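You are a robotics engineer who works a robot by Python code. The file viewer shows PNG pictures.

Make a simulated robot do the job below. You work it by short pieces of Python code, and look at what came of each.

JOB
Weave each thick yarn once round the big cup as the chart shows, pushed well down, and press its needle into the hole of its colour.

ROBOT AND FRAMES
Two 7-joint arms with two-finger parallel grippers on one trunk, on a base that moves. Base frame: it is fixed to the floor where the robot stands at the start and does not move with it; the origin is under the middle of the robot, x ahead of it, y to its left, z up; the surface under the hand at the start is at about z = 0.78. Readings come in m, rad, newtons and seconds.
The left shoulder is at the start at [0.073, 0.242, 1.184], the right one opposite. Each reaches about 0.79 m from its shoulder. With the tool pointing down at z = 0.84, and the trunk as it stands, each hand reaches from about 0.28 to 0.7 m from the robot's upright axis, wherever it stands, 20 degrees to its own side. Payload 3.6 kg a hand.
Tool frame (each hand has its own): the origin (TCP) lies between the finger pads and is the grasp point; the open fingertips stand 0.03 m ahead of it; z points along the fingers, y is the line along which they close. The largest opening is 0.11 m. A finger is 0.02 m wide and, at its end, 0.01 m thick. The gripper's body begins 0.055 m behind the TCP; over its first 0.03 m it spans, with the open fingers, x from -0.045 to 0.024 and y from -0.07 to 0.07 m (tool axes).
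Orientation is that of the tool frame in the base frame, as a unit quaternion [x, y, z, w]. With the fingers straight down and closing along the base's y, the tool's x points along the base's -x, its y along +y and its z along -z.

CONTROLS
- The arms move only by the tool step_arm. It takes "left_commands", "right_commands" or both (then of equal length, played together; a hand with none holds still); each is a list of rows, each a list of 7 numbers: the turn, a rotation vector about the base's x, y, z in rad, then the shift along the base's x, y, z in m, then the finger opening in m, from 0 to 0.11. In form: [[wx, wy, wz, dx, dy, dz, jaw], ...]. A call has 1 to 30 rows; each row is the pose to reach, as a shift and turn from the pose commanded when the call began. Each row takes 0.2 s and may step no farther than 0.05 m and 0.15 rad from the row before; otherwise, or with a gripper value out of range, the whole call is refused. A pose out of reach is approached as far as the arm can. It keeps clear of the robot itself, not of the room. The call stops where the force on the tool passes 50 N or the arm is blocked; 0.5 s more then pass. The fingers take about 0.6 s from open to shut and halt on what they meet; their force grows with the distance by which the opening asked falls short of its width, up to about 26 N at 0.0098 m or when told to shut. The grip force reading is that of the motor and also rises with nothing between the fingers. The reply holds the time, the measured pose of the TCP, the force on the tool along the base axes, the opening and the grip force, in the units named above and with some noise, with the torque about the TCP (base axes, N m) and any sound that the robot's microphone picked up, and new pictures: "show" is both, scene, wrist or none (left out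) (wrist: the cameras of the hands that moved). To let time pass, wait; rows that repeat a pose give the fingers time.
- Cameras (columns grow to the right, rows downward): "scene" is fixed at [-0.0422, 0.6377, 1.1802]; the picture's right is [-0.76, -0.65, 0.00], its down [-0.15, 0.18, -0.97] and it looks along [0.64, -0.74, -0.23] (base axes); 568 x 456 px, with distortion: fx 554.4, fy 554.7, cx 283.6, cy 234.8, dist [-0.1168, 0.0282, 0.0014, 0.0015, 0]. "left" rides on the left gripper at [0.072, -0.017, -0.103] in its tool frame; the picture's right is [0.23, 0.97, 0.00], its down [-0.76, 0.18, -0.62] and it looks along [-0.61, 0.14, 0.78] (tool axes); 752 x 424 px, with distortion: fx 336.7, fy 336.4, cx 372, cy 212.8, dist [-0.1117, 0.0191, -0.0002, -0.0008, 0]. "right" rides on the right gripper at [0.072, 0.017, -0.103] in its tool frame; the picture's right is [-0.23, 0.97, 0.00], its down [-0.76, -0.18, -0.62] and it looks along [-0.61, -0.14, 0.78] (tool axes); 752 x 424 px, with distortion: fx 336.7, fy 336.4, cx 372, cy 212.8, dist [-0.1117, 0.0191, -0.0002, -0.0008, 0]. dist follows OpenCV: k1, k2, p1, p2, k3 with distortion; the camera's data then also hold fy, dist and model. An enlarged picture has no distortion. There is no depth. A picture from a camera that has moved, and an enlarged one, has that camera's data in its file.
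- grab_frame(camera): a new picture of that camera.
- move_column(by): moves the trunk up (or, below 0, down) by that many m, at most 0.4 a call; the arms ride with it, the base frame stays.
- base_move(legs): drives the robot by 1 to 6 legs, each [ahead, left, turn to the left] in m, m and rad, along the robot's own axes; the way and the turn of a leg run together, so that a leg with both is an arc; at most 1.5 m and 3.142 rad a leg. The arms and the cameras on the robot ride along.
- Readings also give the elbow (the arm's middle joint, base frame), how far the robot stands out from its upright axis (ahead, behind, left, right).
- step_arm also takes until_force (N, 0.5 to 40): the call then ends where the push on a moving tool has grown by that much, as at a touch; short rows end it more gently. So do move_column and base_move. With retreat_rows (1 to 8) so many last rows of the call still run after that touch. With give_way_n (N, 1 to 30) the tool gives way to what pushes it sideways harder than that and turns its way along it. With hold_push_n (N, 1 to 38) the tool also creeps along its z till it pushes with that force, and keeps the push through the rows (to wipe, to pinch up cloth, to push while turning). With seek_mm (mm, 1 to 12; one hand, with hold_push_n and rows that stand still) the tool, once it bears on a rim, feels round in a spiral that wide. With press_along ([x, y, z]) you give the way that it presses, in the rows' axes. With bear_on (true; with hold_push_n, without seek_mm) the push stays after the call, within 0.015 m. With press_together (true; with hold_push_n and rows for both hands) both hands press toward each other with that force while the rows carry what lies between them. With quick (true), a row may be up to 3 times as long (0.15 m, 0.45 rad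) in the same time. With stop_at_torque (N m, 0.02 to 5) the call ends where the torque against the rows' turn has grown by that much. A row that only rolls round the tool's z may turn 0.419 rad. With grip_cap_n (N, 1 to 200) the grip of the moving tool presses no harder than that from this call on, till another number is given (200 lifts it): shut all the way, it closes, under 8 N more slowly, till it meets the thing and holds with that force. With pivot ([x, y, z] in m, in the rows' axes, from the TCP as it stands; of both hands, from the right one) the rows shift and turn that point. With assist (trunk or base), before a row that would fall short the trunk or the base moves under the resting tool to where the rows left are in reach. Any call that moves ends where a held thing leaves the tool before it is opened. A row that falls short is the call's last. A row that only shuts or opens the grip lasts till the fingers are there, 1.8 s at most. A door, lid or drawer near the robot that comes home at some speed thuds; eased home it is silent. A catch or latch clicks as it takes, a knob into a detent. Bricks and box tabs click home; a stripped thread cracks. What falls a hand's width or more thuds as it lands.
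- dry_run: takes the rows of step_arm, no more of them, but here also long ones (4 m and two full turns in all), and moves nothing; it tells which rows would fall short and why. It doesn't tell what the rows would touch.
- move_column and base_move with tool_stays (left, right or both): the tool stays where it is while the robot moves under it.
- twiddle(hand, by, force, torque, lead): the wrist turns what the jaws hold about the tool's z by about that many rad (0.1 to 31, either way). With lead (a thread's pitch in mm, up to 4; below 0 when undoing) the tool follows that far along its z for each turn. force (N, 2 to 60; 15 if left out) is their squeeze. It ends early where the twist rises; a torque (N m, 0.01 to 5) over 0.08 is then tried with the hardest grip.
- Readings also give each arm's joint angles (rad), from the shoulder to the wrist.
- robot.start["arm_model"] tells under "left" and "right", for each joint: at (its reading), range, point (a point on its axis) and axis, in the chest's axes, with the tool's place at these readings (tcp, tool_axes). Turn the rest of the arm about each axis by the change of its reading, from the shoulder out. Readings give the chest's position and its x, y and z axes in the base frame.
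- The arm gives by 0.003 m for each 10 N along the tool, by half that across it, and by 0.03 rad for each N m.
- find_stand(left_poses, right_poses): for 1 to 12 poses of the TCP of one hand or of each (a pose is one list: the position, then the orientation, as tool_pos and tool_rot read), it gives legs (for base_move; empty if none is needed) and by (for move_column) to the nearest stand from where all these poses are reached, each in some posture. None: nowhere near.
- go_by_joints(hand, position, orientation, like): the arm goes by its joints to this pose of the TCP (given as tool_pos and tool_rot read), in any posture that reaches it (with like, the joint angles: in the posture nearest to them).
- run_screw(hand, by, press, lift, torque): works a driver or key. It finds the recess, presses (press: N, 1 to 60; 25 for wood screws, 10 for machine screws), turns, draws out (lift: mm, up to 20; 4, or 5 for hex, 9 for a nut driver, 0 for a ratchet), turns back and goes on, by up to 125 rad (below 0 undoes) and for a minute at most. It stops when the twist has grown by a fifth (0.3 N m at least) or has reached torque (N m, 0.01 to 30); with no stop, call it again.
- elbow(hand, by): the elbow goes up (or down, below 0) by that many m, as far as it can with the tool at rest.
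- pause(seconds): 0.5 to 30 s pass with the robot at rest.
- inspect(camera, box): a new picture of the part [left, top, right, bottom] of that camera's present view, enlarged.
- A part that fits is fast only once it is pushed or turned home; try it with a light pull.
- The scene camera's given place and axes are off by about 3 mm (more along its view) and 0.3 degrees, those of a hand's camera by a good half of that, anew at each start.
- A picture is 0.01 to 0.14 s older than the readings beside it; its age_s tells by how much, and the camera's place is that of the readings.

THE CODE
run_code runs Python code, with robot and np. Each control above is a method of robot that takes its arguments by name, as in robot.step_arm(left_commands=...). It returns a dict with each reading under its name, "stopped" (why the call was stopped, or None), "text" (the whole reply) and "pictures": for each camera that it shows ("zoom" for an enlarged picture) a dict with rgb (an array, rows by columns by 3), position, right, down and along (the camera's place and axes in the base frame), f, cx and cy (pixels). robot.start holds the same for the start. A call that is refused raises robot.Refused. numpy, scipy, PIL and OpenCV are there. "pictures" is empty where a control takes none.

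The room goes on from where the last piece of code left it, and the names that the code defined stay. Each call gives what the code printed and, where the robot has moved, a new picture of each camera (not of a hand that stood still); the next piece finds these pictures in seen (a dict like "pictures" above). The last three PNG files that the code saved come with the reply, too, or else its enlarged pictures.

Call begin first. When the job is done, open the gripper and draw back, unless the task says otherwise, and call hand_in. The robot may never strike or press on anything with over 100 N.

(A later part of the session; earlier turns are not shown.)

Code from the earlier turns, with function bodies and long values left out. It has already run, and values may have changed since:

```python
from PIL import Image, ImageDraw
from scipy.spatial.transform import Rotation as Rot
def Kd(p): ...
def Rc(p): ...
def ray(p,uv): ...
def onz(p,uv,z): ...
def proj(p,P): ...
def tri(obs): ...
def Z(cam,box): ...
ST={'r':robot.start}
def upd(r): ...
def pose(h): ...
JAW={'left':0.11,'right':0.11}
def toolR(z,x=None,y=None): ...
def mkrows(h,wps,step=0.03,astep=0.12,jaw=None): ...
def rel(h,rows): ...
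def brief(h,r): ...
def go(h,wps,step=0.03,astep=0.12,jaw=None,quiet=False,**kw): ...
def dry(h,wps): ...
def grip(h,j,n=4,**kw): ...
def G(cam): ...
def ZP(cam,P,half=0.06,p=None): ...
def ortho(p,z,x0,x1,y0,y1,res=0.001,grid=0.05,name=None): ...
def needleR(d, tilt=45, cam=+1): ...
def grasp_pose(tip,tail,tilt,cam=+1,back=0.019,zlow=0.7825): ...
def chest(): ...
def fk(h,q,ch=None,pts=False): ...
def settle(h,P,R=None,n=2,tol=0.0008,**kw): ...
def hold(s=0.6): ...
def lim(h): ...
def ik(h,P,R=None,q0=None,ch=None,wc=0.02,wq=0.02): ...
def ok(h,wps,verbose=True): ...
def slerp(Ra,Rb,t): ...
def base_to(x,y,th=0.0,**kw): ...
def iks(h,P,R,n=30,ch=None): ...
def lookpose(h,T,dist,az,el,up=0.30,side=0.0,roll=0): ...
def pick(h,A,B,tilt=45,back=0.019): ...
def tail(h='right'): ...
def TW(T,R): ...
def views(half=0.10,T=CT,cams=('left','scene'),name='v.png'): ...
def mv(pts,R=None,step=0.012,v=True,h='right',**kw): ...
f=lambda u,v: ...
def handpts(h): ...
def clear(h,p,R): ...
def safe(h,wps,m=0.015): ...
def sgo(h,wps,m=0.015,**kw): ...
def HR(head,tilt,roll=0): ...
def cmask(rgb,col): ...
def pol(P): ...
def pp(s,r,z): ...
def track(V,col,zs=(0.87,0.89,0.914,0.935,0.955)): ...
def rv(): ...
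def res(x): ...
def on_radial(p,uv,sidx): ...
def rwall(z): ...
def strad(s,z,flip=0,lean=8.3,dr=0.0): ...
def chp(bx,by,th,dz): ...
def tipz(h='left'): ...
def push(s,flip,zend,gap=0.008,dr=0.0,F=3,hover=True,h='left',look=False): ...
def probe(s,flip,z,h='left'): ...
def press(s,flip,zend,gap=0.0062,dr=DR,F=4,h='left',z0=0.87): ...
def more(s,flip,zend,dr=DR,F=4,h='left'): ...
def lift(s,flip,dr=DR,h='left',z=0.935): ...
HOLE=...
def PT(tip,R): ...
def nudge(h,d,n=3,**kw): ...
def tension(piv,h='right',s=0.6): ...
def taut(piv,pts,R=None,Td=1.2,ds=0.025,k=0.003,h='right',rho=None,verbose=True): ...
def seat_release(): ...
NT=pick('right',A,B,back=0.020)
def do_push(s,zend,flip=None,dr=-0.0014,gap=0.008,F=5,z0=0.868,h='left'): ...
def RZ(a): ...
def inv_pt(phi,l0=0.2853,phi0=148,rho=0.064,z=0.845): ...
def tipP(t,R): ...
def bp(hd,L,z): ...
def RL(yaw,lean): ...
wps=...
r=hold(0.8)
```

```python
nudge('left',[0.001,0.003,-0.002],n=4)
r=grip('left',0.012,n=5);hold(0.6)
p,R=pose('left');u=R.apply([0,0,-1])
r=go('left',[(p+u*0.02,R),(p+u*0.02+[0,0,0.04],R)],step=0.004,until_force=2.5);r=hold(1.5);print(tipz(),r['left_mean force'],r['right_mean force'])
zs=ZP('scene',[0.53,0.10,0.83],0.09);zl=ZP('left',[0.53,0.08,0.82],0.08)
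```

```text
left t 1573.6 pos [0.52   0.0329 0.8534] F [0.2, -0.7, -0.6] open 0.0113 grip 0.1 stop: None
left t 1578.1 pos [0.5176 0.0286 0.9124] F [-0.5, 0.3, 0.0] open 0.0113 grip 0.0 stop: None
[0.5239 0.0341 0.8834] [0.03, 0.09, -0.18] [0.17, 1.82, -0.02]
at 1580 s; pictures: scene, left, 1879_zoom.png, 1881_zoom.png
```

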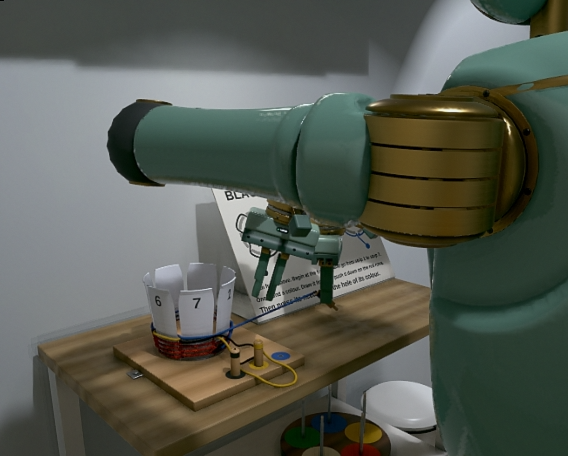

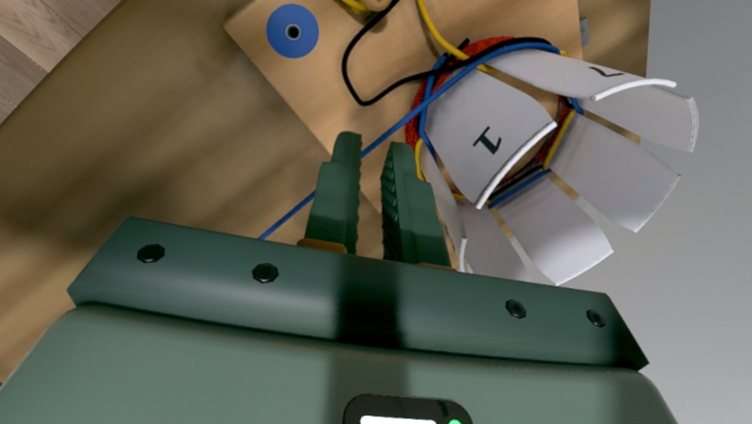

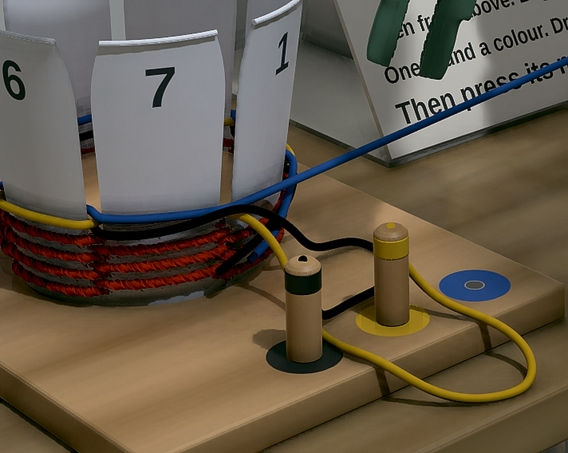

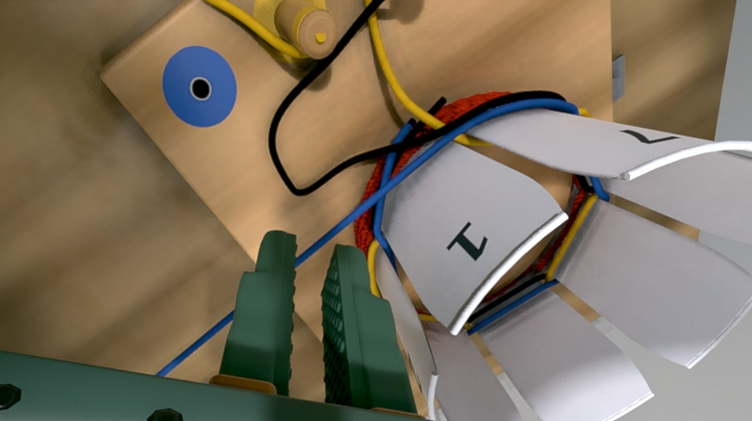

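```python
p,R=pose('left')
r=sgo('left',[(p+[0,0,0.07],RZ(130)),(np.array([0.50,0.19,1.0]),RZ(130))],step=0.02,astep=0.1)
RI=HR(0,45,180)
print(RI.apply(NT[0]-NT[1]))
wps=[TW([0.535,-0.138,0.838],RZ(205)),TW([0.505,-0.125,0.838],RZ(195)),TW([0.475,-0.095,0.845],RZ(182))]
r=sgo('right',wps,step=0.006,astep=0.05,until_force=3);r=hold(0.8);print(tail(),r['right_mean force'])
zs=ZP('scene',[0.53,0.05,0.83],0.13)
```

```text
left t 1582.7 pos [0.4982 0.1895 0.9995] F [0.4, -0.1, -0.4] open 0.0113 grip 0.2 stop: None
[ 0.     -0.0001 -0.0531]
right t 1587.1 pos [ 0.4556 -0.0944  0.8549] F [0.4, 0.2, -0.4] open 0.0127 grip 26.2 stop: None
[ 0.4752 -0.0953  0.8444] [-0.13, -0.16, -0.23]
at 1588 s; pictures: scene, right, left, 1889_zoom.png
```

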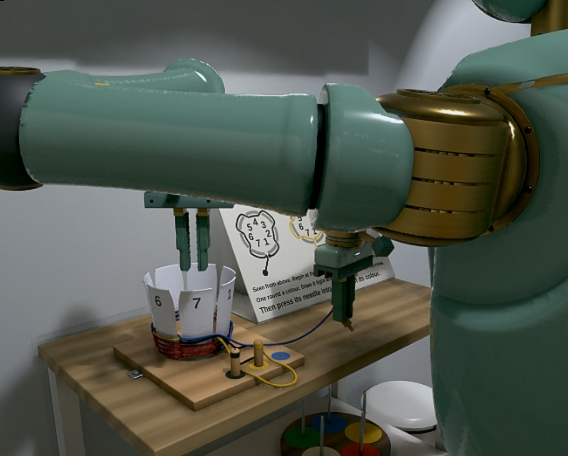

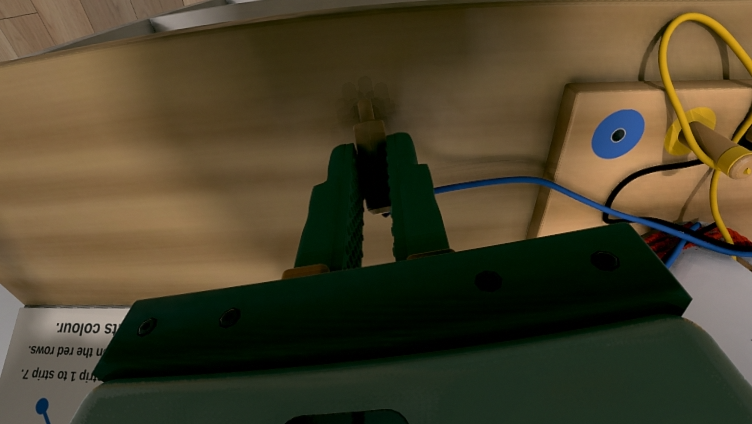

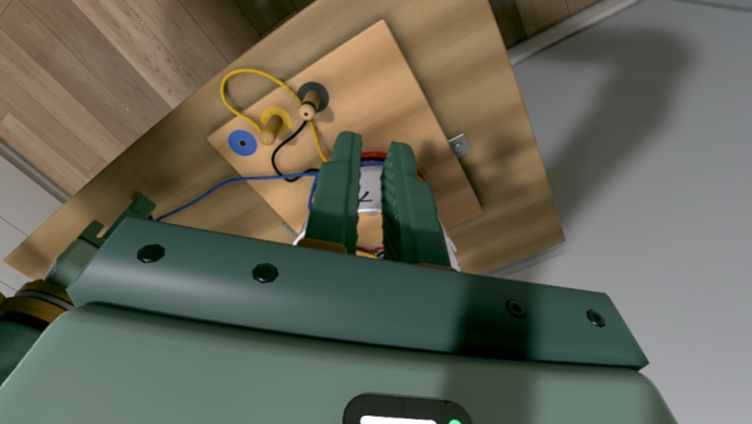

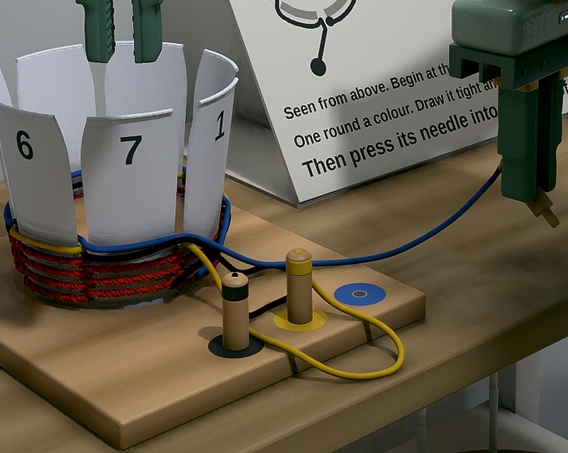

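```python
r=base_to(-0.055,0.06,0.0,tool_stays='both');print(r['text'][:300])
print(ST['r']['left_elbow'] if 'left_elbow' in ST['r'] else [k for k in ST['r']])
Pl,Rl=lookpose('left',[0.51,0.08,0.82],0.44,106,36)
print(Pl,safe('left',[(Pl,Rl)]),ok('left',[(Pl,Rl)]))
wps=[TW([0.478,-0.09,0.855],HR(0,20,180)),TW([0.480,-0.075,0.868],RI)]
print(safe('right',wps),ok('right',wps))
```

```text
base [-0.0574, 0.0539, 0.005] None
t: 1590.6
left_tool_pos: [0.4977, 0.19, 0.9987]
left_tool_rot: [0.424, 0.906, 0.001, 0.0]
left_ft_force: [-0.6, -0.1, 0.5]
left_moment: [0.0, 0.01, -0.02]
left_opening: 0.0113
left_gripper_force: 0.0
left_joint angles: [1.847, 0.48, -1.518, 1.487, 2.325, -2.053, 0.824]
left_elbow: [0.3199, 0.4159, 1
[0.3199, 0.4159, 1.1609]
[0.4515 0.3122 1.0295] True True
True True
at 1591 s; pictures: scene
```

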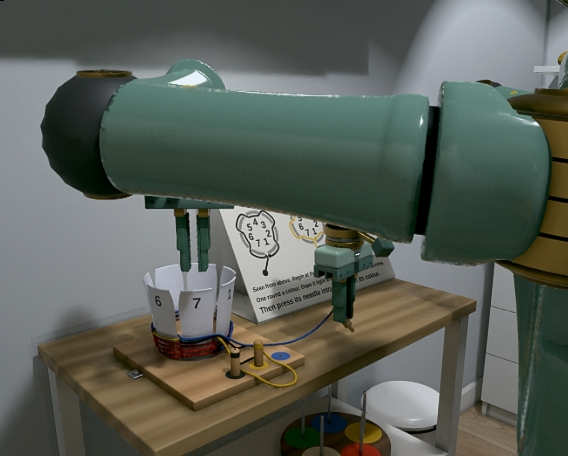

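```python
r=sgo('left',[(Pl,Rl)],step=0.025,astep=0.1)
r=sgo('right',wps,step=0.006,astep=0.06,until_force=3)
r=sgo('right',[PT([0.481,-0.02,0.817],RI)],step=0.005,astep=0.06,until_force=3);r=hold(0.8);print(tail(),r['right_mean force'])
zs=ZP('scene',[0.52,0.04,0.83],0.11);zl=ZP('left',[0.51,0.03,0.82],0.10)
```

```text
left t 1592.7 pos [0.4516 0.3114 1.0309] F [0.4, -0.4, 0.0] open 0.0113 grip 0.0 stop: None
right t 1596.0 pos [ 0.4593 -0.0758  0.8592] F [0.2, 0.2, 0.8] open 0.0127 grip 25.6 stop: None
  SHORT 0.0031 0.054 t: 1596.0
left_tool_pos: [0.4518, 0.3112, 1.0306]
left_tool_rot: [0.587, 0.759, -0.2, 0.197]
left_ft_force: [0.0, 0.1, 1.1]
left_moment: [-0.03, 0.01, -0.01]
left_opening: 0.0113
left_gripper_force: 0.1
left_joint angles: [1.531, 1.059, -1.052, 1.761, 2.459, -1.785, -0.052]
left_elbow: [0.2053, 0.55
right t 1598.9 pos [ 0.4619 -0.0177  0.8657] F [0.5, 0.8, -0.1] open 0.0127 grip 26.2 stop: None
[ 0.4829 -0.019   0.8722] [0.06, 0.22, -0.25]
at 1600 s; pictures: scene, right, left, 1903_zoom.png, 1905_zoom.png
```

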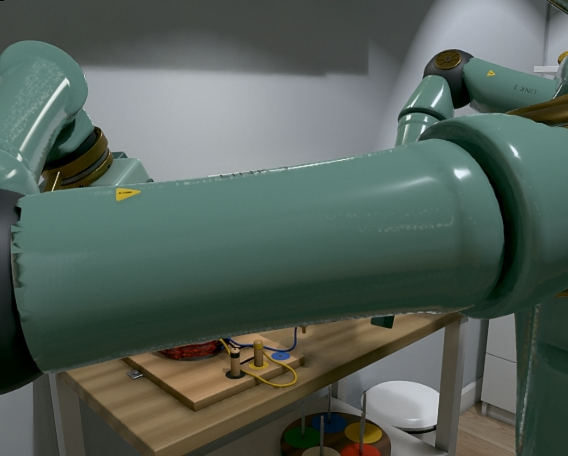

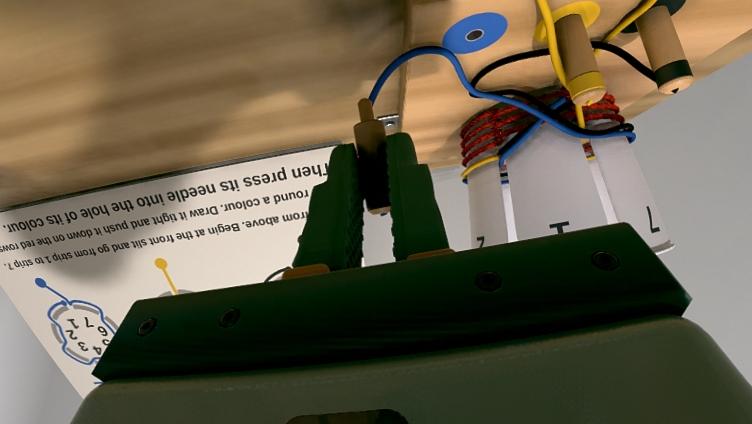

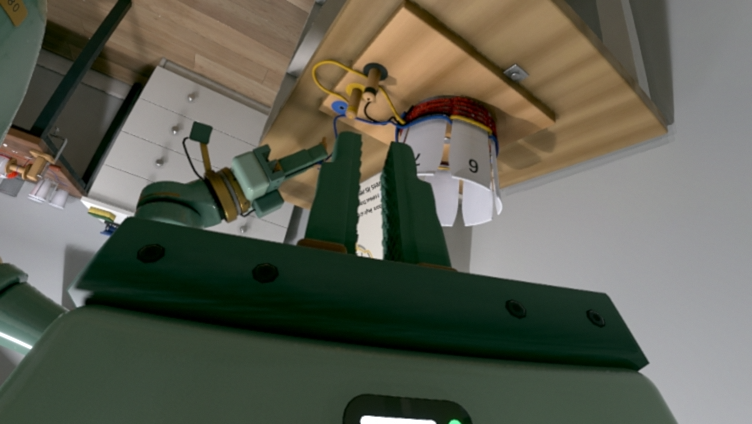

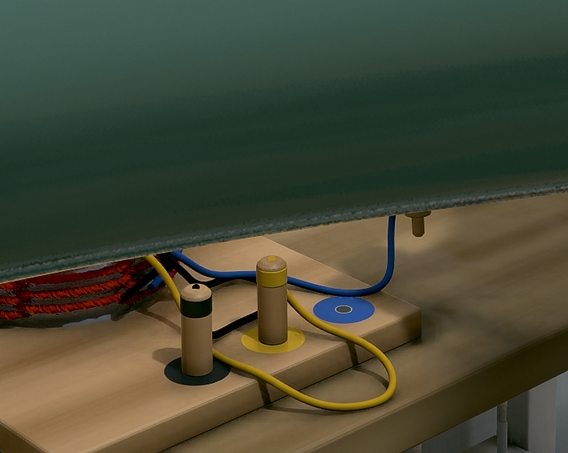

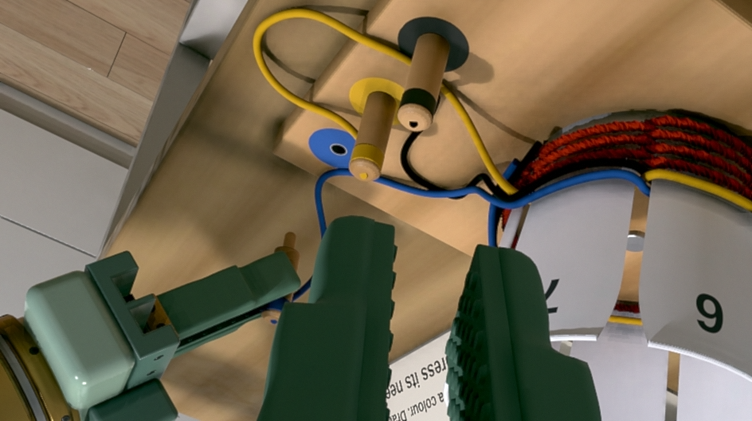

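```python
HB=np.array(HOLE['blue'])+[-0.002,0.001,0]
r=sgo('right',[PT([0.492,0.005,0.825],RI),PT([0.490,0.033,0.822],RI),PT(HB+[0,0,0.014],RI)],step=0.005,astep=0.06,until_force=3);r=hold(0.8)
settle('right',*PT(HB+[0,0,0.014],RI));r=hold(0.5)
p,R=pose('right');print(p+R.apply(NT[0]),(R*RI.inv()).as_rotvec(),r['right_mean force'])
zs=ZP('scene',HB+[0,0,0.012],0.035);zl=ZP('left',HB+[0,0,0.012],0.035);zr=ZP('right',HB+[0,0,0.012],0.03)
```

```text
right t 1603.3 pos [0.4588 0.0412 0.8565] F [0.4, -0.2, -1.0] open 0.0127 grip 26.4 stop: None
[0.4805 0.04   0.8102] [ 0.0018 -0.0005  0.0008] [0.05, 0.28, -0.39]
at 1605 s; pictures: scene, right, 1913_zoom.png, 1915_zoom.png, 1917_zoom.png
```

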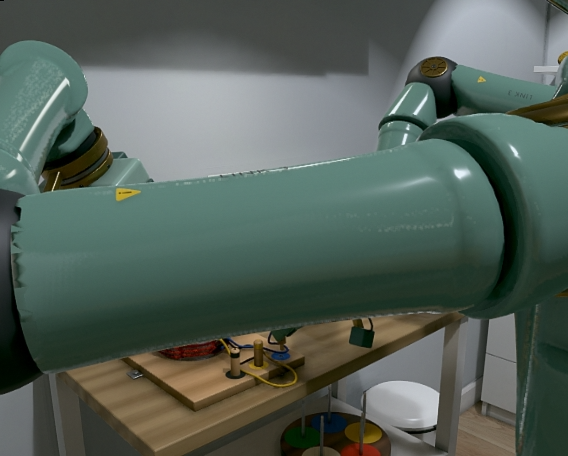

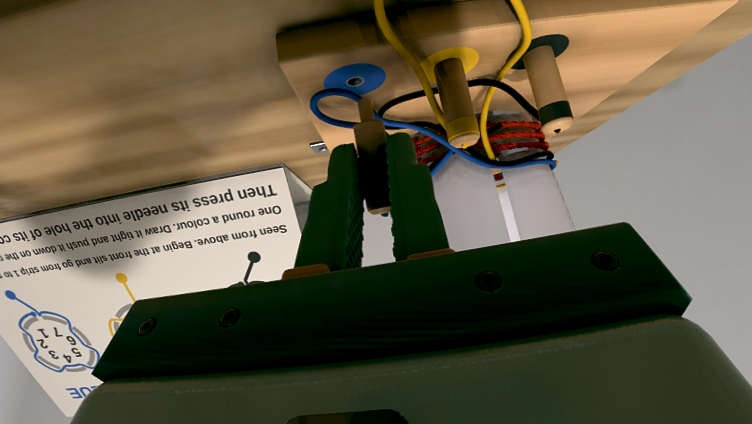

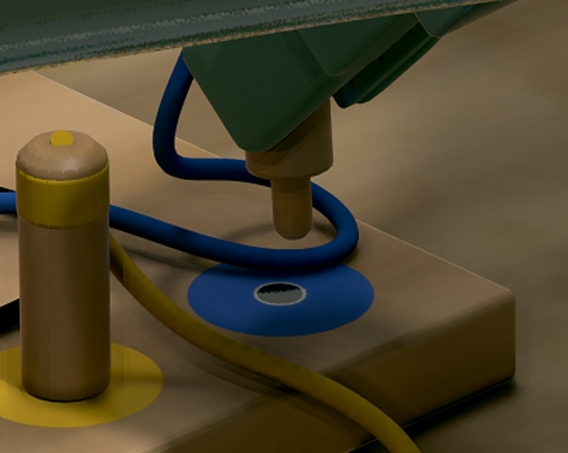

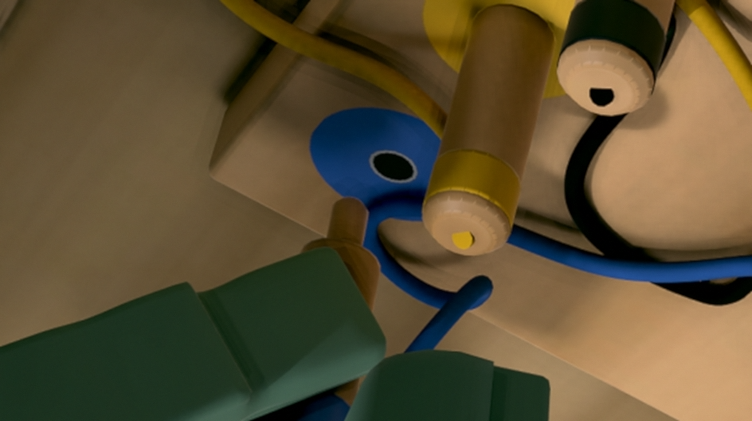

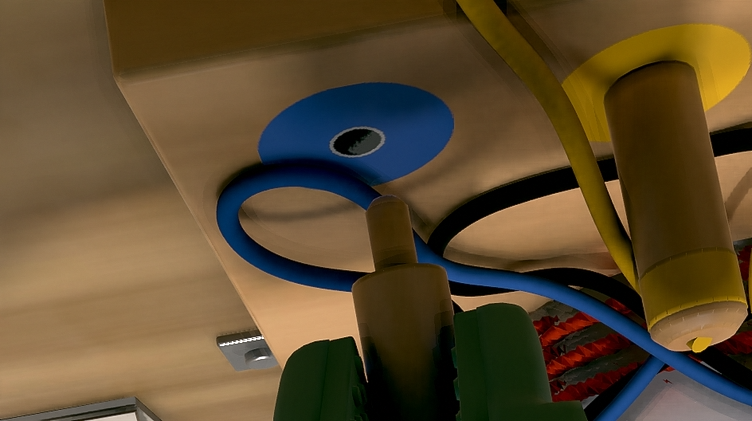

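```python
T,e1=tri([(zs,(292,234)),(zl,(349,203)),(zr,(387,201))]);Hh,e2=tri([(zs,(280,294)),(zl,(393,165)),(zr,(357,142))])
print(T,e1,Hh,e2,Hh-T)
T,e1=tri([(zl,(349,203)),(zr,(387,201))]);Hh,e2=tri([(zl,(393,165)),(zr,(357,142))])
print(T,e1,Hh,e2,Hh-T)
T,e1=tri([(zs,(292,234)),(zr,(387,201))]);Hh,e2=tri([(zs,(280,294)),(zr,(357,142))])
print(T,e1,Hh,e2,Hh-T)
```

```text
[0.4749 0.0421 0.8099] [0.0015, 0.0015, 0.001] [0.481  0.0383 0.7963] [0.0013, 0.0013, 0.0009] [ 0.0061 -0.0037 -0.0135]
[0.474  0.0415 0.8101] [0.0009, 0.0009] [0.4802 0.0379 0.7966] [0.0008, 0.0008] [ 0.0062 -0.0036 -0.0135]
[0.4772 0.0415 0.8082] [0.0005, 0.0005] [0.4829 0.0378 0.7948] [0.0005, 0.0005] [ 0.0057 -0.0037 -0.0134]
at 1605 s; pictures: none, as the robot has not moved
```

```python
r=nudge('right',[0.006,-0.0037,-0.008],n=8,until_force=3);r=hold(0.8)
T=np.array([0.481,0.0383,0.802])
zs=ZP('scene',T+[0,0,0.015],0.035);zl=ZP('left',T+[0,0,0.02],0.04);zr=ZP('right',T+[0,0,0.015],0.03)
for nm,z in (('a.png',zs),('b.png',zl),('c.png',zr)):
    im=Image.fromarray(z['rgb']);d=ImageDraw.Draw(im)
    uv=proj(z,[[0.481,0.0383,0.7963],[0.481,0.0383,0.86]]);d.line([tuple(uv[0]),tuple(uv[1])],fill=(255,0,0));im.save(nm)
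```

```text
at 1608 s; pictures: scene, right, a.png, b.png, c.png
```

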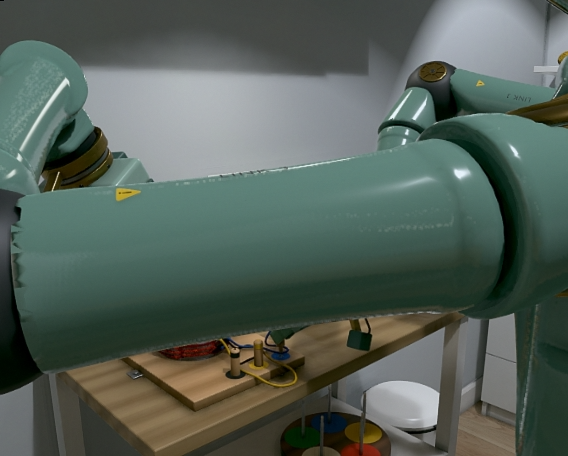

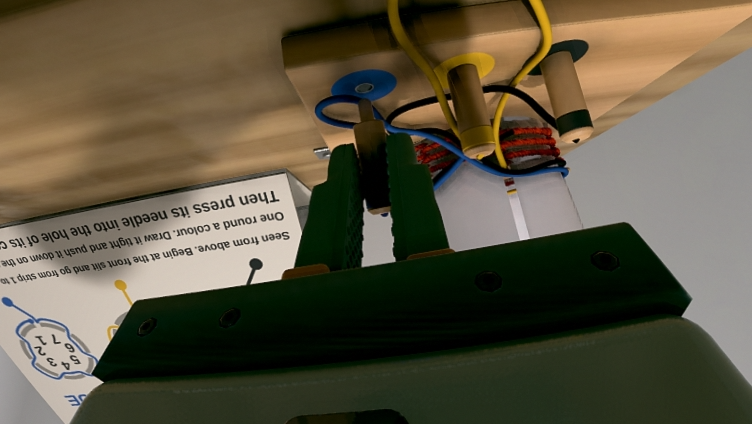

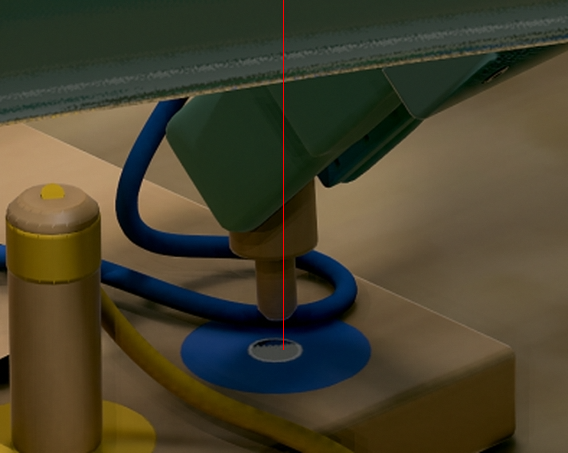

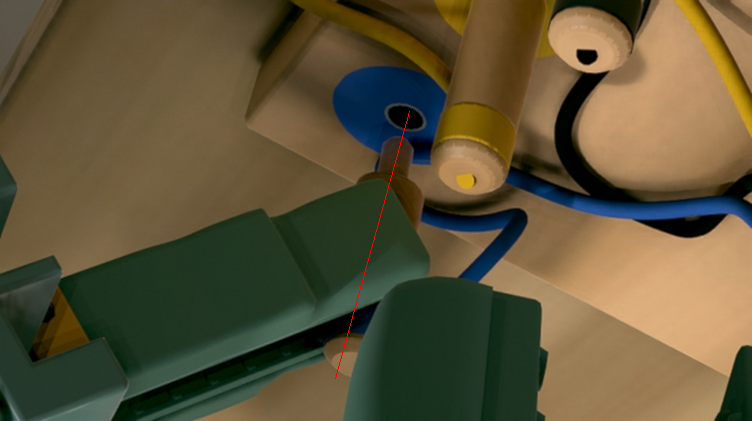

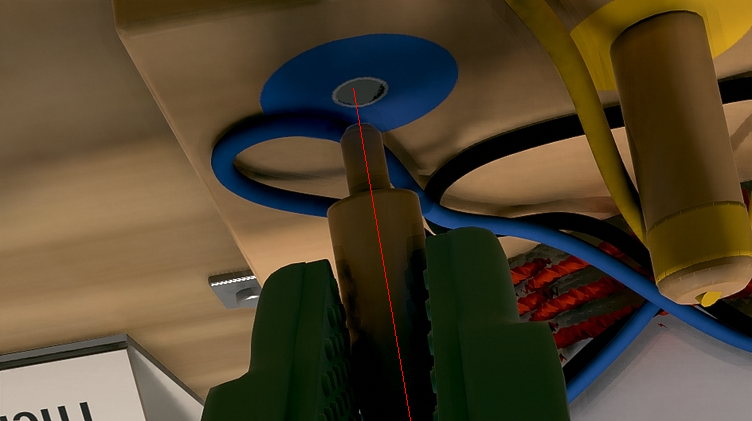

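```python
T,e1=tri([(zs,(277,315)),(zl,(397,141)),(zr,(361,127))]);Hh,e2=tri([(zs,(275,350)),(zl,(405,117)),(zr,(360,92))])
print(T,e1,Hh,e2,Hh-T)
d=Hh-T;p,R=pose('right')
piv=[float(x) for x in (T-p)]
rows=[[0,-0.045*k,0,float(d[0]*k),float(d[1]*k),-0.002*k,JAW['right']] for k in (0.33,0.66,1,1,1)]
r=upd(robot.step_arm(right_commands=rows,pivot=piv));hold(0.6)
T0=np.array([0.481,0.0383,0.80])
zs=ZP('scene',T0+[0,0,0.008],0.025);zl=ZP('left',T0+[0,0,0.008],0.025);zr=ZP('right',T0+[0,0,0.008],0.02)
```

```text
[0.4806 0.0386 0.8031] [0.0012, 0.0012, 0.0004] [0.4807 0.0393 0.7975] [0.0011, 0.0012, 0.0003] [ 0.      0.0007 -0.0056]
at 1610 s; pictures: scene, 1931_zoom.png, 1933_zoom.png, 1935_zoom.png
```

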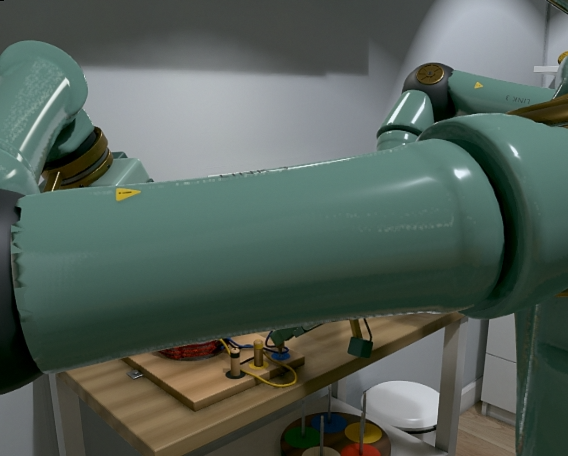

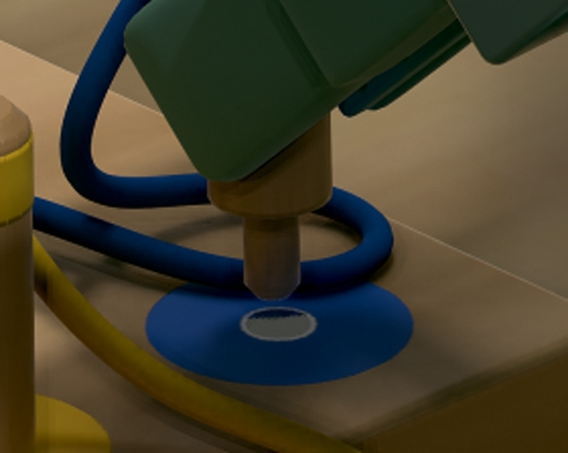

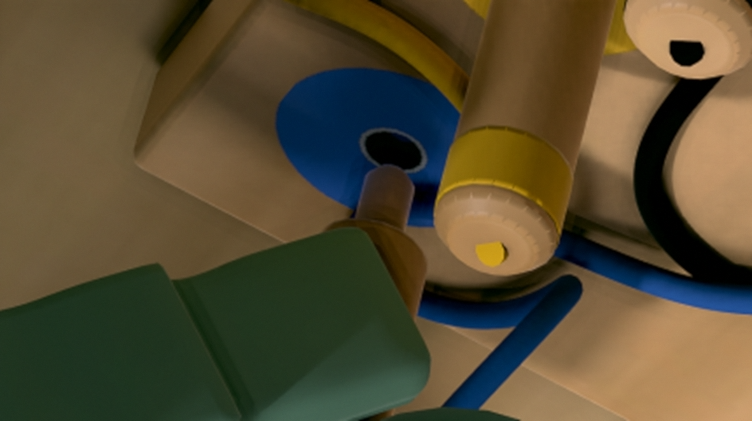

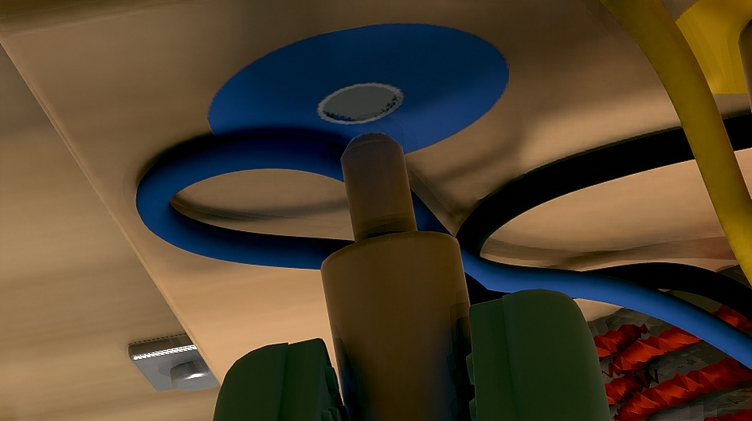

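```python
nudge('right',[-0.0003,-0.0005,0],n=3)
p0=pose('right')[0]
r=nudge('right',[0,0,-0.016],n=24,until_force=8)
print(pose('right')[0]-p0,r['right_ft_force'],r['stopped'],[l for l in r['text'].split('\n') if 'heard' in l or 'snap' in l])
r=hold(0.6);print(r['right_mean force'])
zs=ZP('scene',T0+[0,0,0.008],0.03);zr=ZP('right',T0+[0,0,0.008],0.025)
```

```text
[-0.0001  0.0003 -0.0143] [-1.0, 1.9, 5.4] None []
[-0.7, 2.25, 4.93]
at 1616 s; pictures: scene, right, 1941_zoom.png, 1943_zoom.png
```

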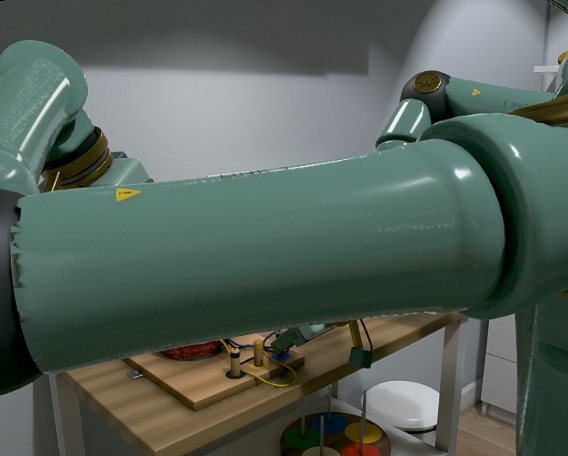

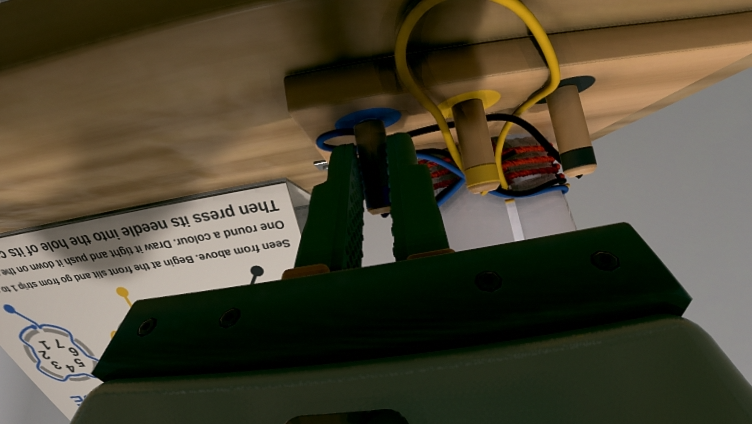

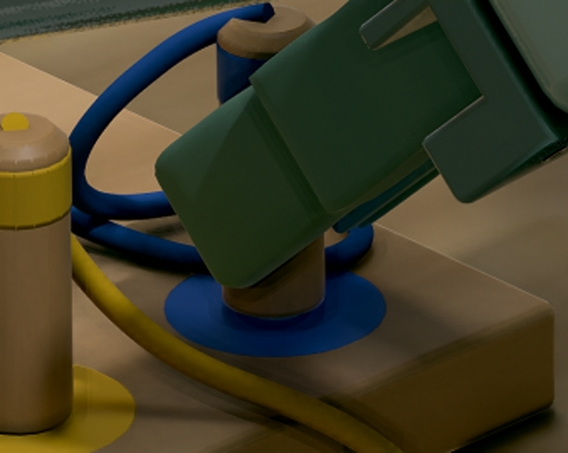

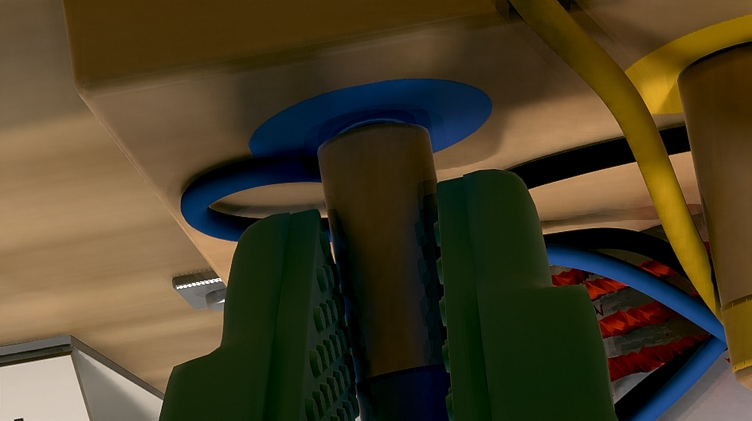

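```python
r=nudge('right',[-0.0001,0.0004,-0.004],n=12,until_force=7)
print(pose('right')[0]-p0,r['right_ft_force'],r['stopped'],[l for l in r['text'].split('\n') if 'heard' in l or 'snap' in l])
r=hold(0.6);print(r['right_mean force'],[l for l in r['text'].split('\n') if 'heard' in l or 'snap' in l])
zs=ZP('scene',T0+[0,0,0.008],0.03);zr=ZP('right',T0+[0,0,0.008],0.025)
```

```text
[-0.0007 -0.0001 -0.0164] [-0.4, 2.2, 2.1] stopped in row 10 (right hand): the force on the tool changed by as much as was asked; the commanded pose now lies on the row's line, as far along as the tool got ['heard: snap']
[-1.06, 2.95, 3.07] []
at 1619 s; pictures: scene, 1948_zoom.png, 1950_zoom.png
```

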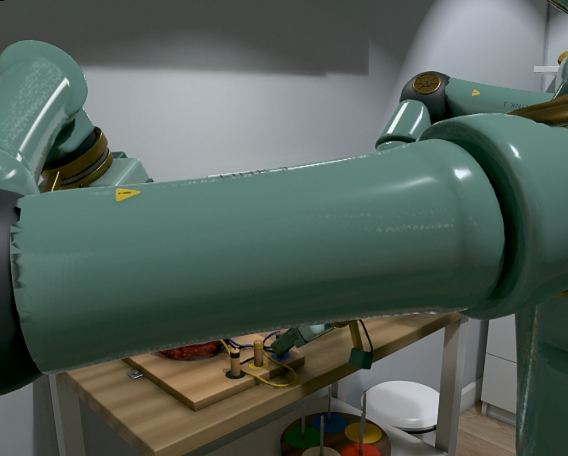

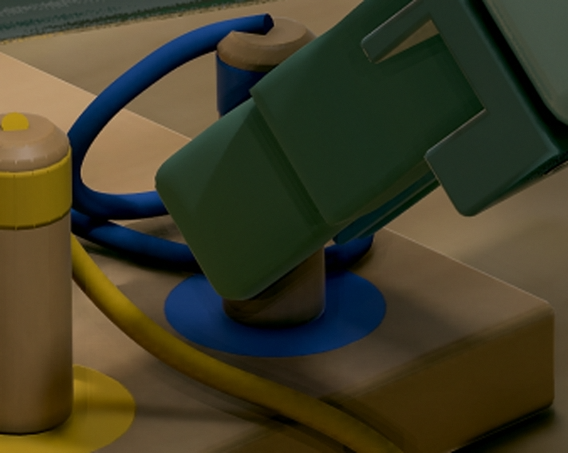

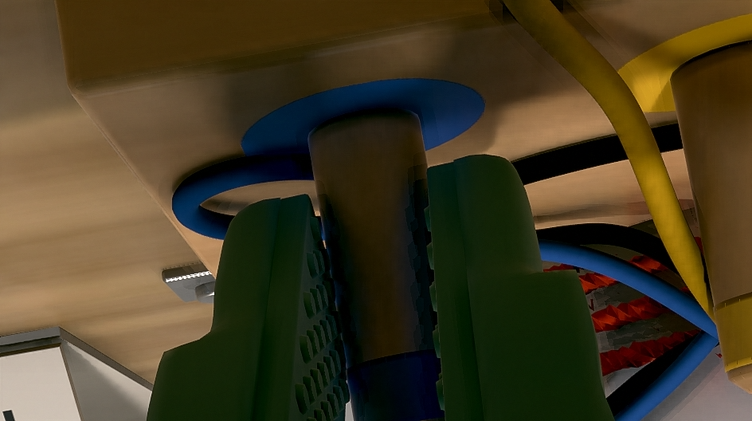

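```python
nudge('right',[-0.0002,0.0005,0],n=3)
seat_release()
zl=ZP('left',[0.53,0.08,0.82],0.10);zr=ZP('right',[0.53,0.07,0.82],0.08)
```

```text
[-0.0001  0.     -0.0001] [-0.87, 0.05, 1.6]
[0.0002 0.0001 0.0002] [-2.02, 0.22, -4.99]
right t 1625.2 pos [0.4609 0.0365 0.83  ] F [-0.3, -1.1, -0.3] open 0.0254 grip 0.0 stop: None
right t 1628.7 pos [0.4029 0.0361 0.8814] F [0.7, 0.1, 0.5] open 0.0254 grip 0.1 stop: None
at 1629 s; pictures: scene, right, 1962_zoom.png, 1964_zoom.png
```

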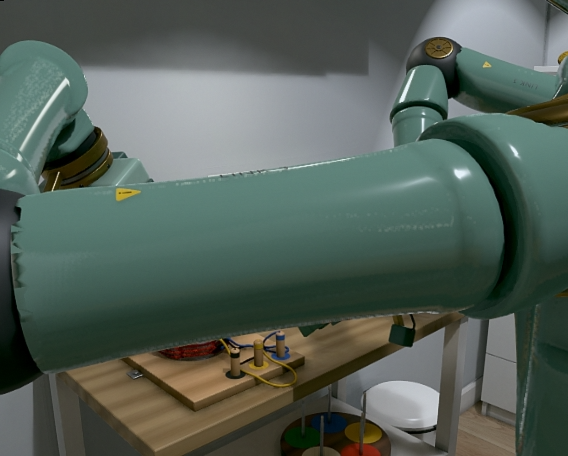

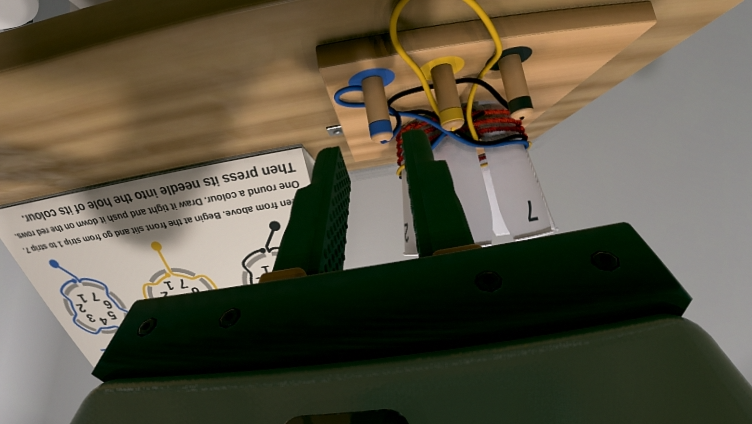

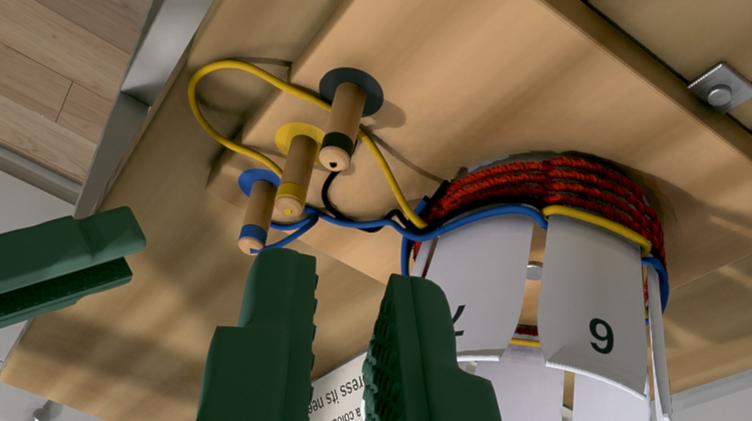

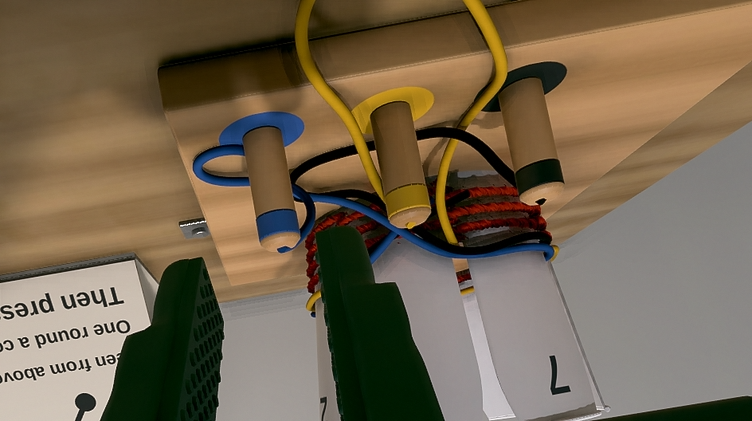

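```python
p,R=pose('right')
r=sgo('right',[(p+[0,-0.06,0.08],R),(np.array([0.42,-0.20,1.0]),HR(20,20,180))],step=0.025,astep=0.1)
for az,el,dist in ((140,82,0.33),(130,78,0.33),(160,80,0.33)):
    Pl,Rl=lookpose('left',[0.605,0.103,0.835],dist,az,el,up=0.36)
    good=safe('left',[(Pl,Rl)]) and ok('left',[(Pl,Rl)]);print(az,el,Pl,good)
    if good: break
if good:
    r=sgo('left',[(Pl,Rl)],step=0.025,astep=0.1);hold(0.8)
    zt=ZP('left',[0.61,0.103,0.835],0.095)
    zs=ZP('scene',[0.58,0.103,0.85],0.11)
```

```text
right t 1632.2 pos [ 0.4189 -0.1997  1.0007] F [-0.6, 0.1, 1.1] open 0.0254 grip 0.0 stop: None
left hand would fall short: row 3 (row 3: the arm is stretched; short by 0.047 m and 0.175 rad; no clear posture reaches the last pose from here; it does with the base 0.1 m ahead and 0.0 to the left and the trunk moved by -0.15; with assist the robot looks for a place from which the rows are in reach)
140 82 [0.6155 0.1063 1.0464] False
left hand would fall short: row 2 (row 2: the arm is stretched; short by 0.031 m and 0.087 rad; no clear posture reaches the last pose from here; it does with the base 0.1 m ahead and 0.0 to the left; it does with the tool turned by [-0.052, -0.524, -0.017] rad about the base axes; with assist the robot looks for a place from which the rows are in reach)
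130 78 [0.6064 0.1157 1.0463] False
left hand would fall short: row 3 (row 3: the arm is stretched; short by 0.031 m and 0.14 rad; no clear posture reaches the last pose from here; it does with the base 0.1 m ahead and 0.0 to the left; it does with the tool turned by [-0.175, -0.489, 0.035] rad about the base axes; with assist the robot looks for a place from which the rows are in reach)
160 80 [0.6068 0.1122 1.0465] False
at 1632 s; pictures: scene, right
```

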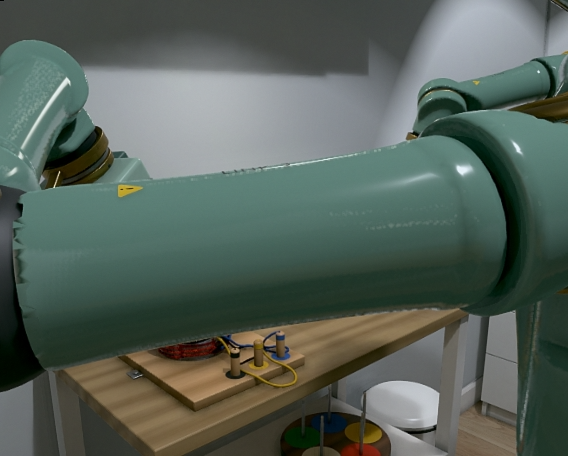

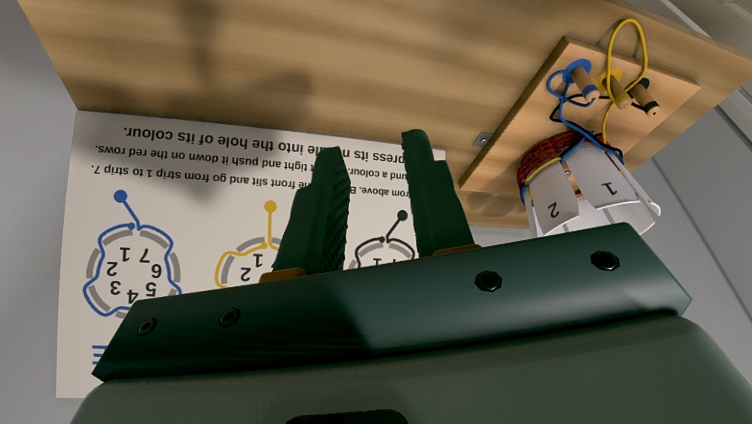

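```python
r=base_to(0.045,0.04,-0.03)
for az,el,dist in ((140,84,0.33),(130,78,0.33),(160,80,0.33)):
    Pl,Rl=lookpose('left',[0.608,0.103,0.835],dist,az,el,up=0.36)
    good=safe('left',[(Pl,Rl)]) and ok('left',[(Pl,Rl)]);print(az,el,Pl,good)
    if good: break
if good:
    r=sgo('left',[(Pl,Rl)],step=0.025,astep=0.1);hold(0.8)
    zt=ZP('left',[0.61,0.103,0.835],0.095)
    zs=ZP('scene',[0.58,0.103,0.85],0.10)
    zr=ZP('right',[0.60,0.08,0.84],0.07)
```

```text
base [0.0449, 0.0397, -0.033] None
140 84 [0.6241 0.1015 1.0461] True
left t 1637.0 pos [0.6219 0.101  1.045 ] F [-0.5, 0.8, -0.7] open 0.0113 grip 0.1 stop: None
at 1638 s; pictures: scene, right, left, 1978_zoom.png, 1980_zoom.png, 1982_zoom.png
```

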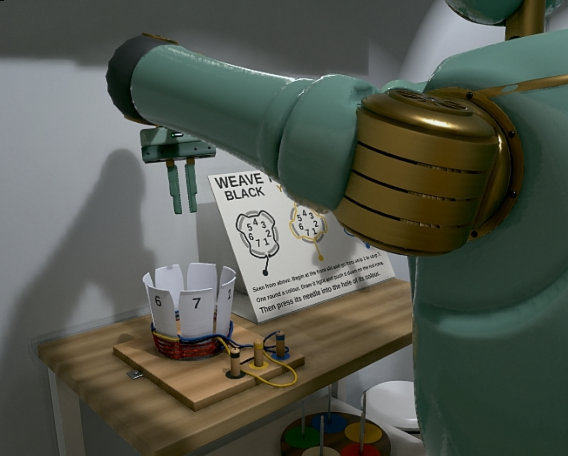

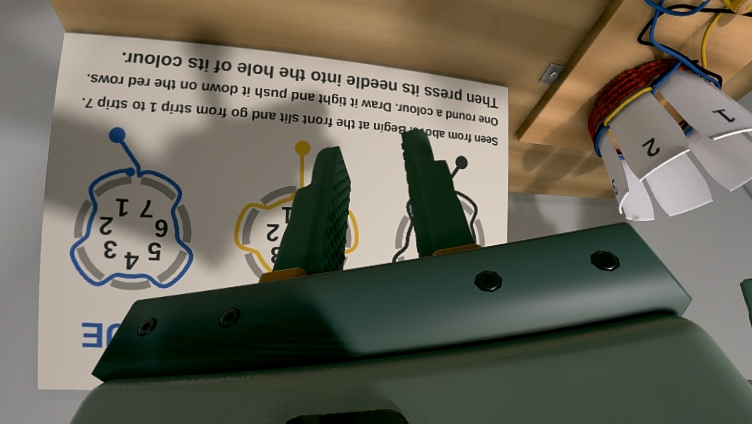

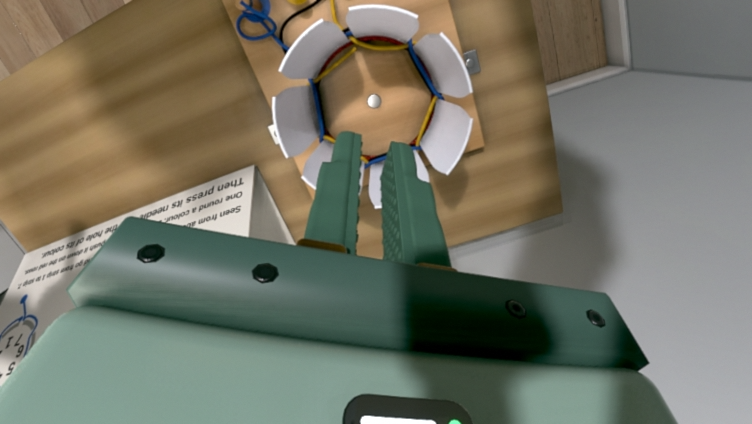

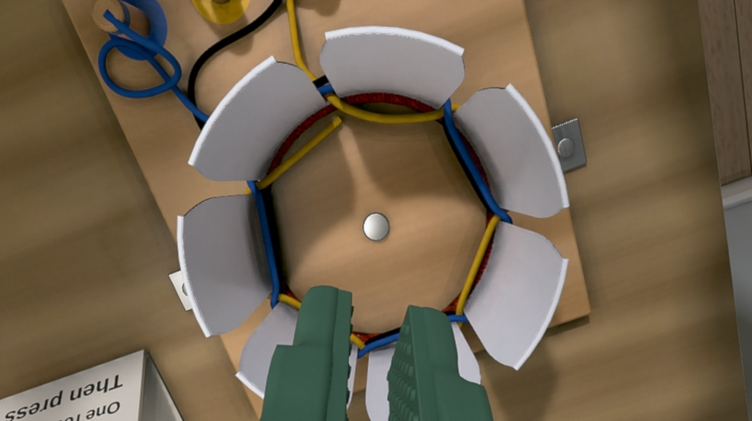

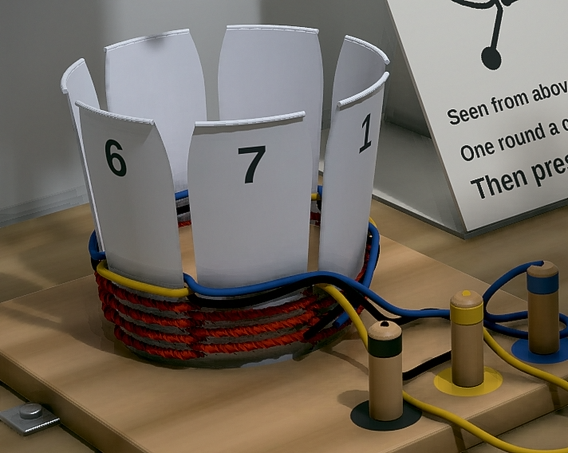

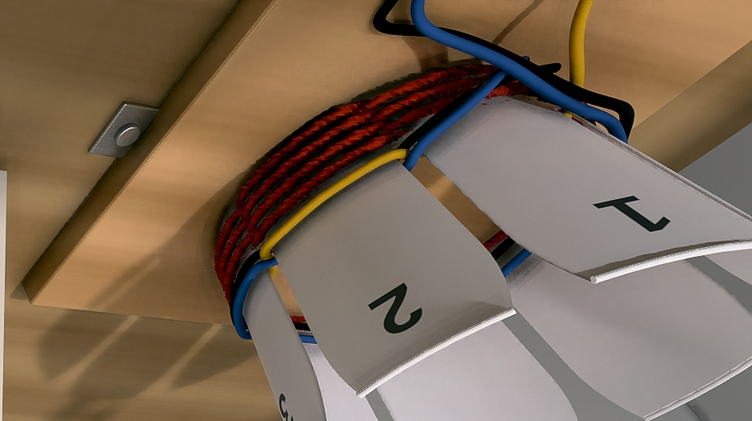

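```python
def rings(z,name,zs_=(0.831,0.841,0.851),off=0.0):
    im=Image.fromarray(z['rgb']);d=ImageDraw.Draw(im)
    for s in range(7):
        for zz,c in zip(zs_,((0,255,0),(255,0,255),(0,255,255))):
            uv=proj(z,[pp(s+e,rwall(zz)+off,zz) for e in (-0.07,0.07)]);d.line([tuple(uv[0]),tuple(uv[1])],fill=c)
        u=proj(z,pp(s,rwall(0.86),0.86))[0];d.text(tuple(u),str(s),fill=(255,0,0))
    im.save(name)
Pl,Rl=lookpose('left',[0.62,0.103,0.835],0.29,165,55,up=0.38)
print(Pl)
r=sgo('left',[(Pl,Rl)],step=0.025,astep=0.1);hold(0.8)
z1=ZP('left',[0.625,0.103,0.84],0.06);rings(z1,'a.png')
Pl,Rl=lookpose('left',[0.614,0.095,0.835],0.29,95,55,up=0.38)
print(Pl)
r=sgo('left',[(Pl,Rl)],step=0.025,astep=0.1);hold(0.8)
z2=ZP('left',[0.614,0.10,0.84],0.075);rings(z2,'b.png')
z3=ZP('scene',[0.614,0.103,0.84],0.06);rings(z3,'c.png')
```

```text
[0.5584 0.1296 0.9951]
left t 1639.6 pos [0.5615 0.1293 0.9972] F [-0.1, -0.3, -0.1] open 0.0113 grip 0.2 stop: None
[0.6179 0.162  0.9951]
left t 1643.3 pos [0.6165 0.1632 0.9943] F [-0.2, -0.2, 0.6] open 0.0113 grip 0.0 stop: None
at 1644 s; pictures: scene, left, a.png, b.png, c.png
```

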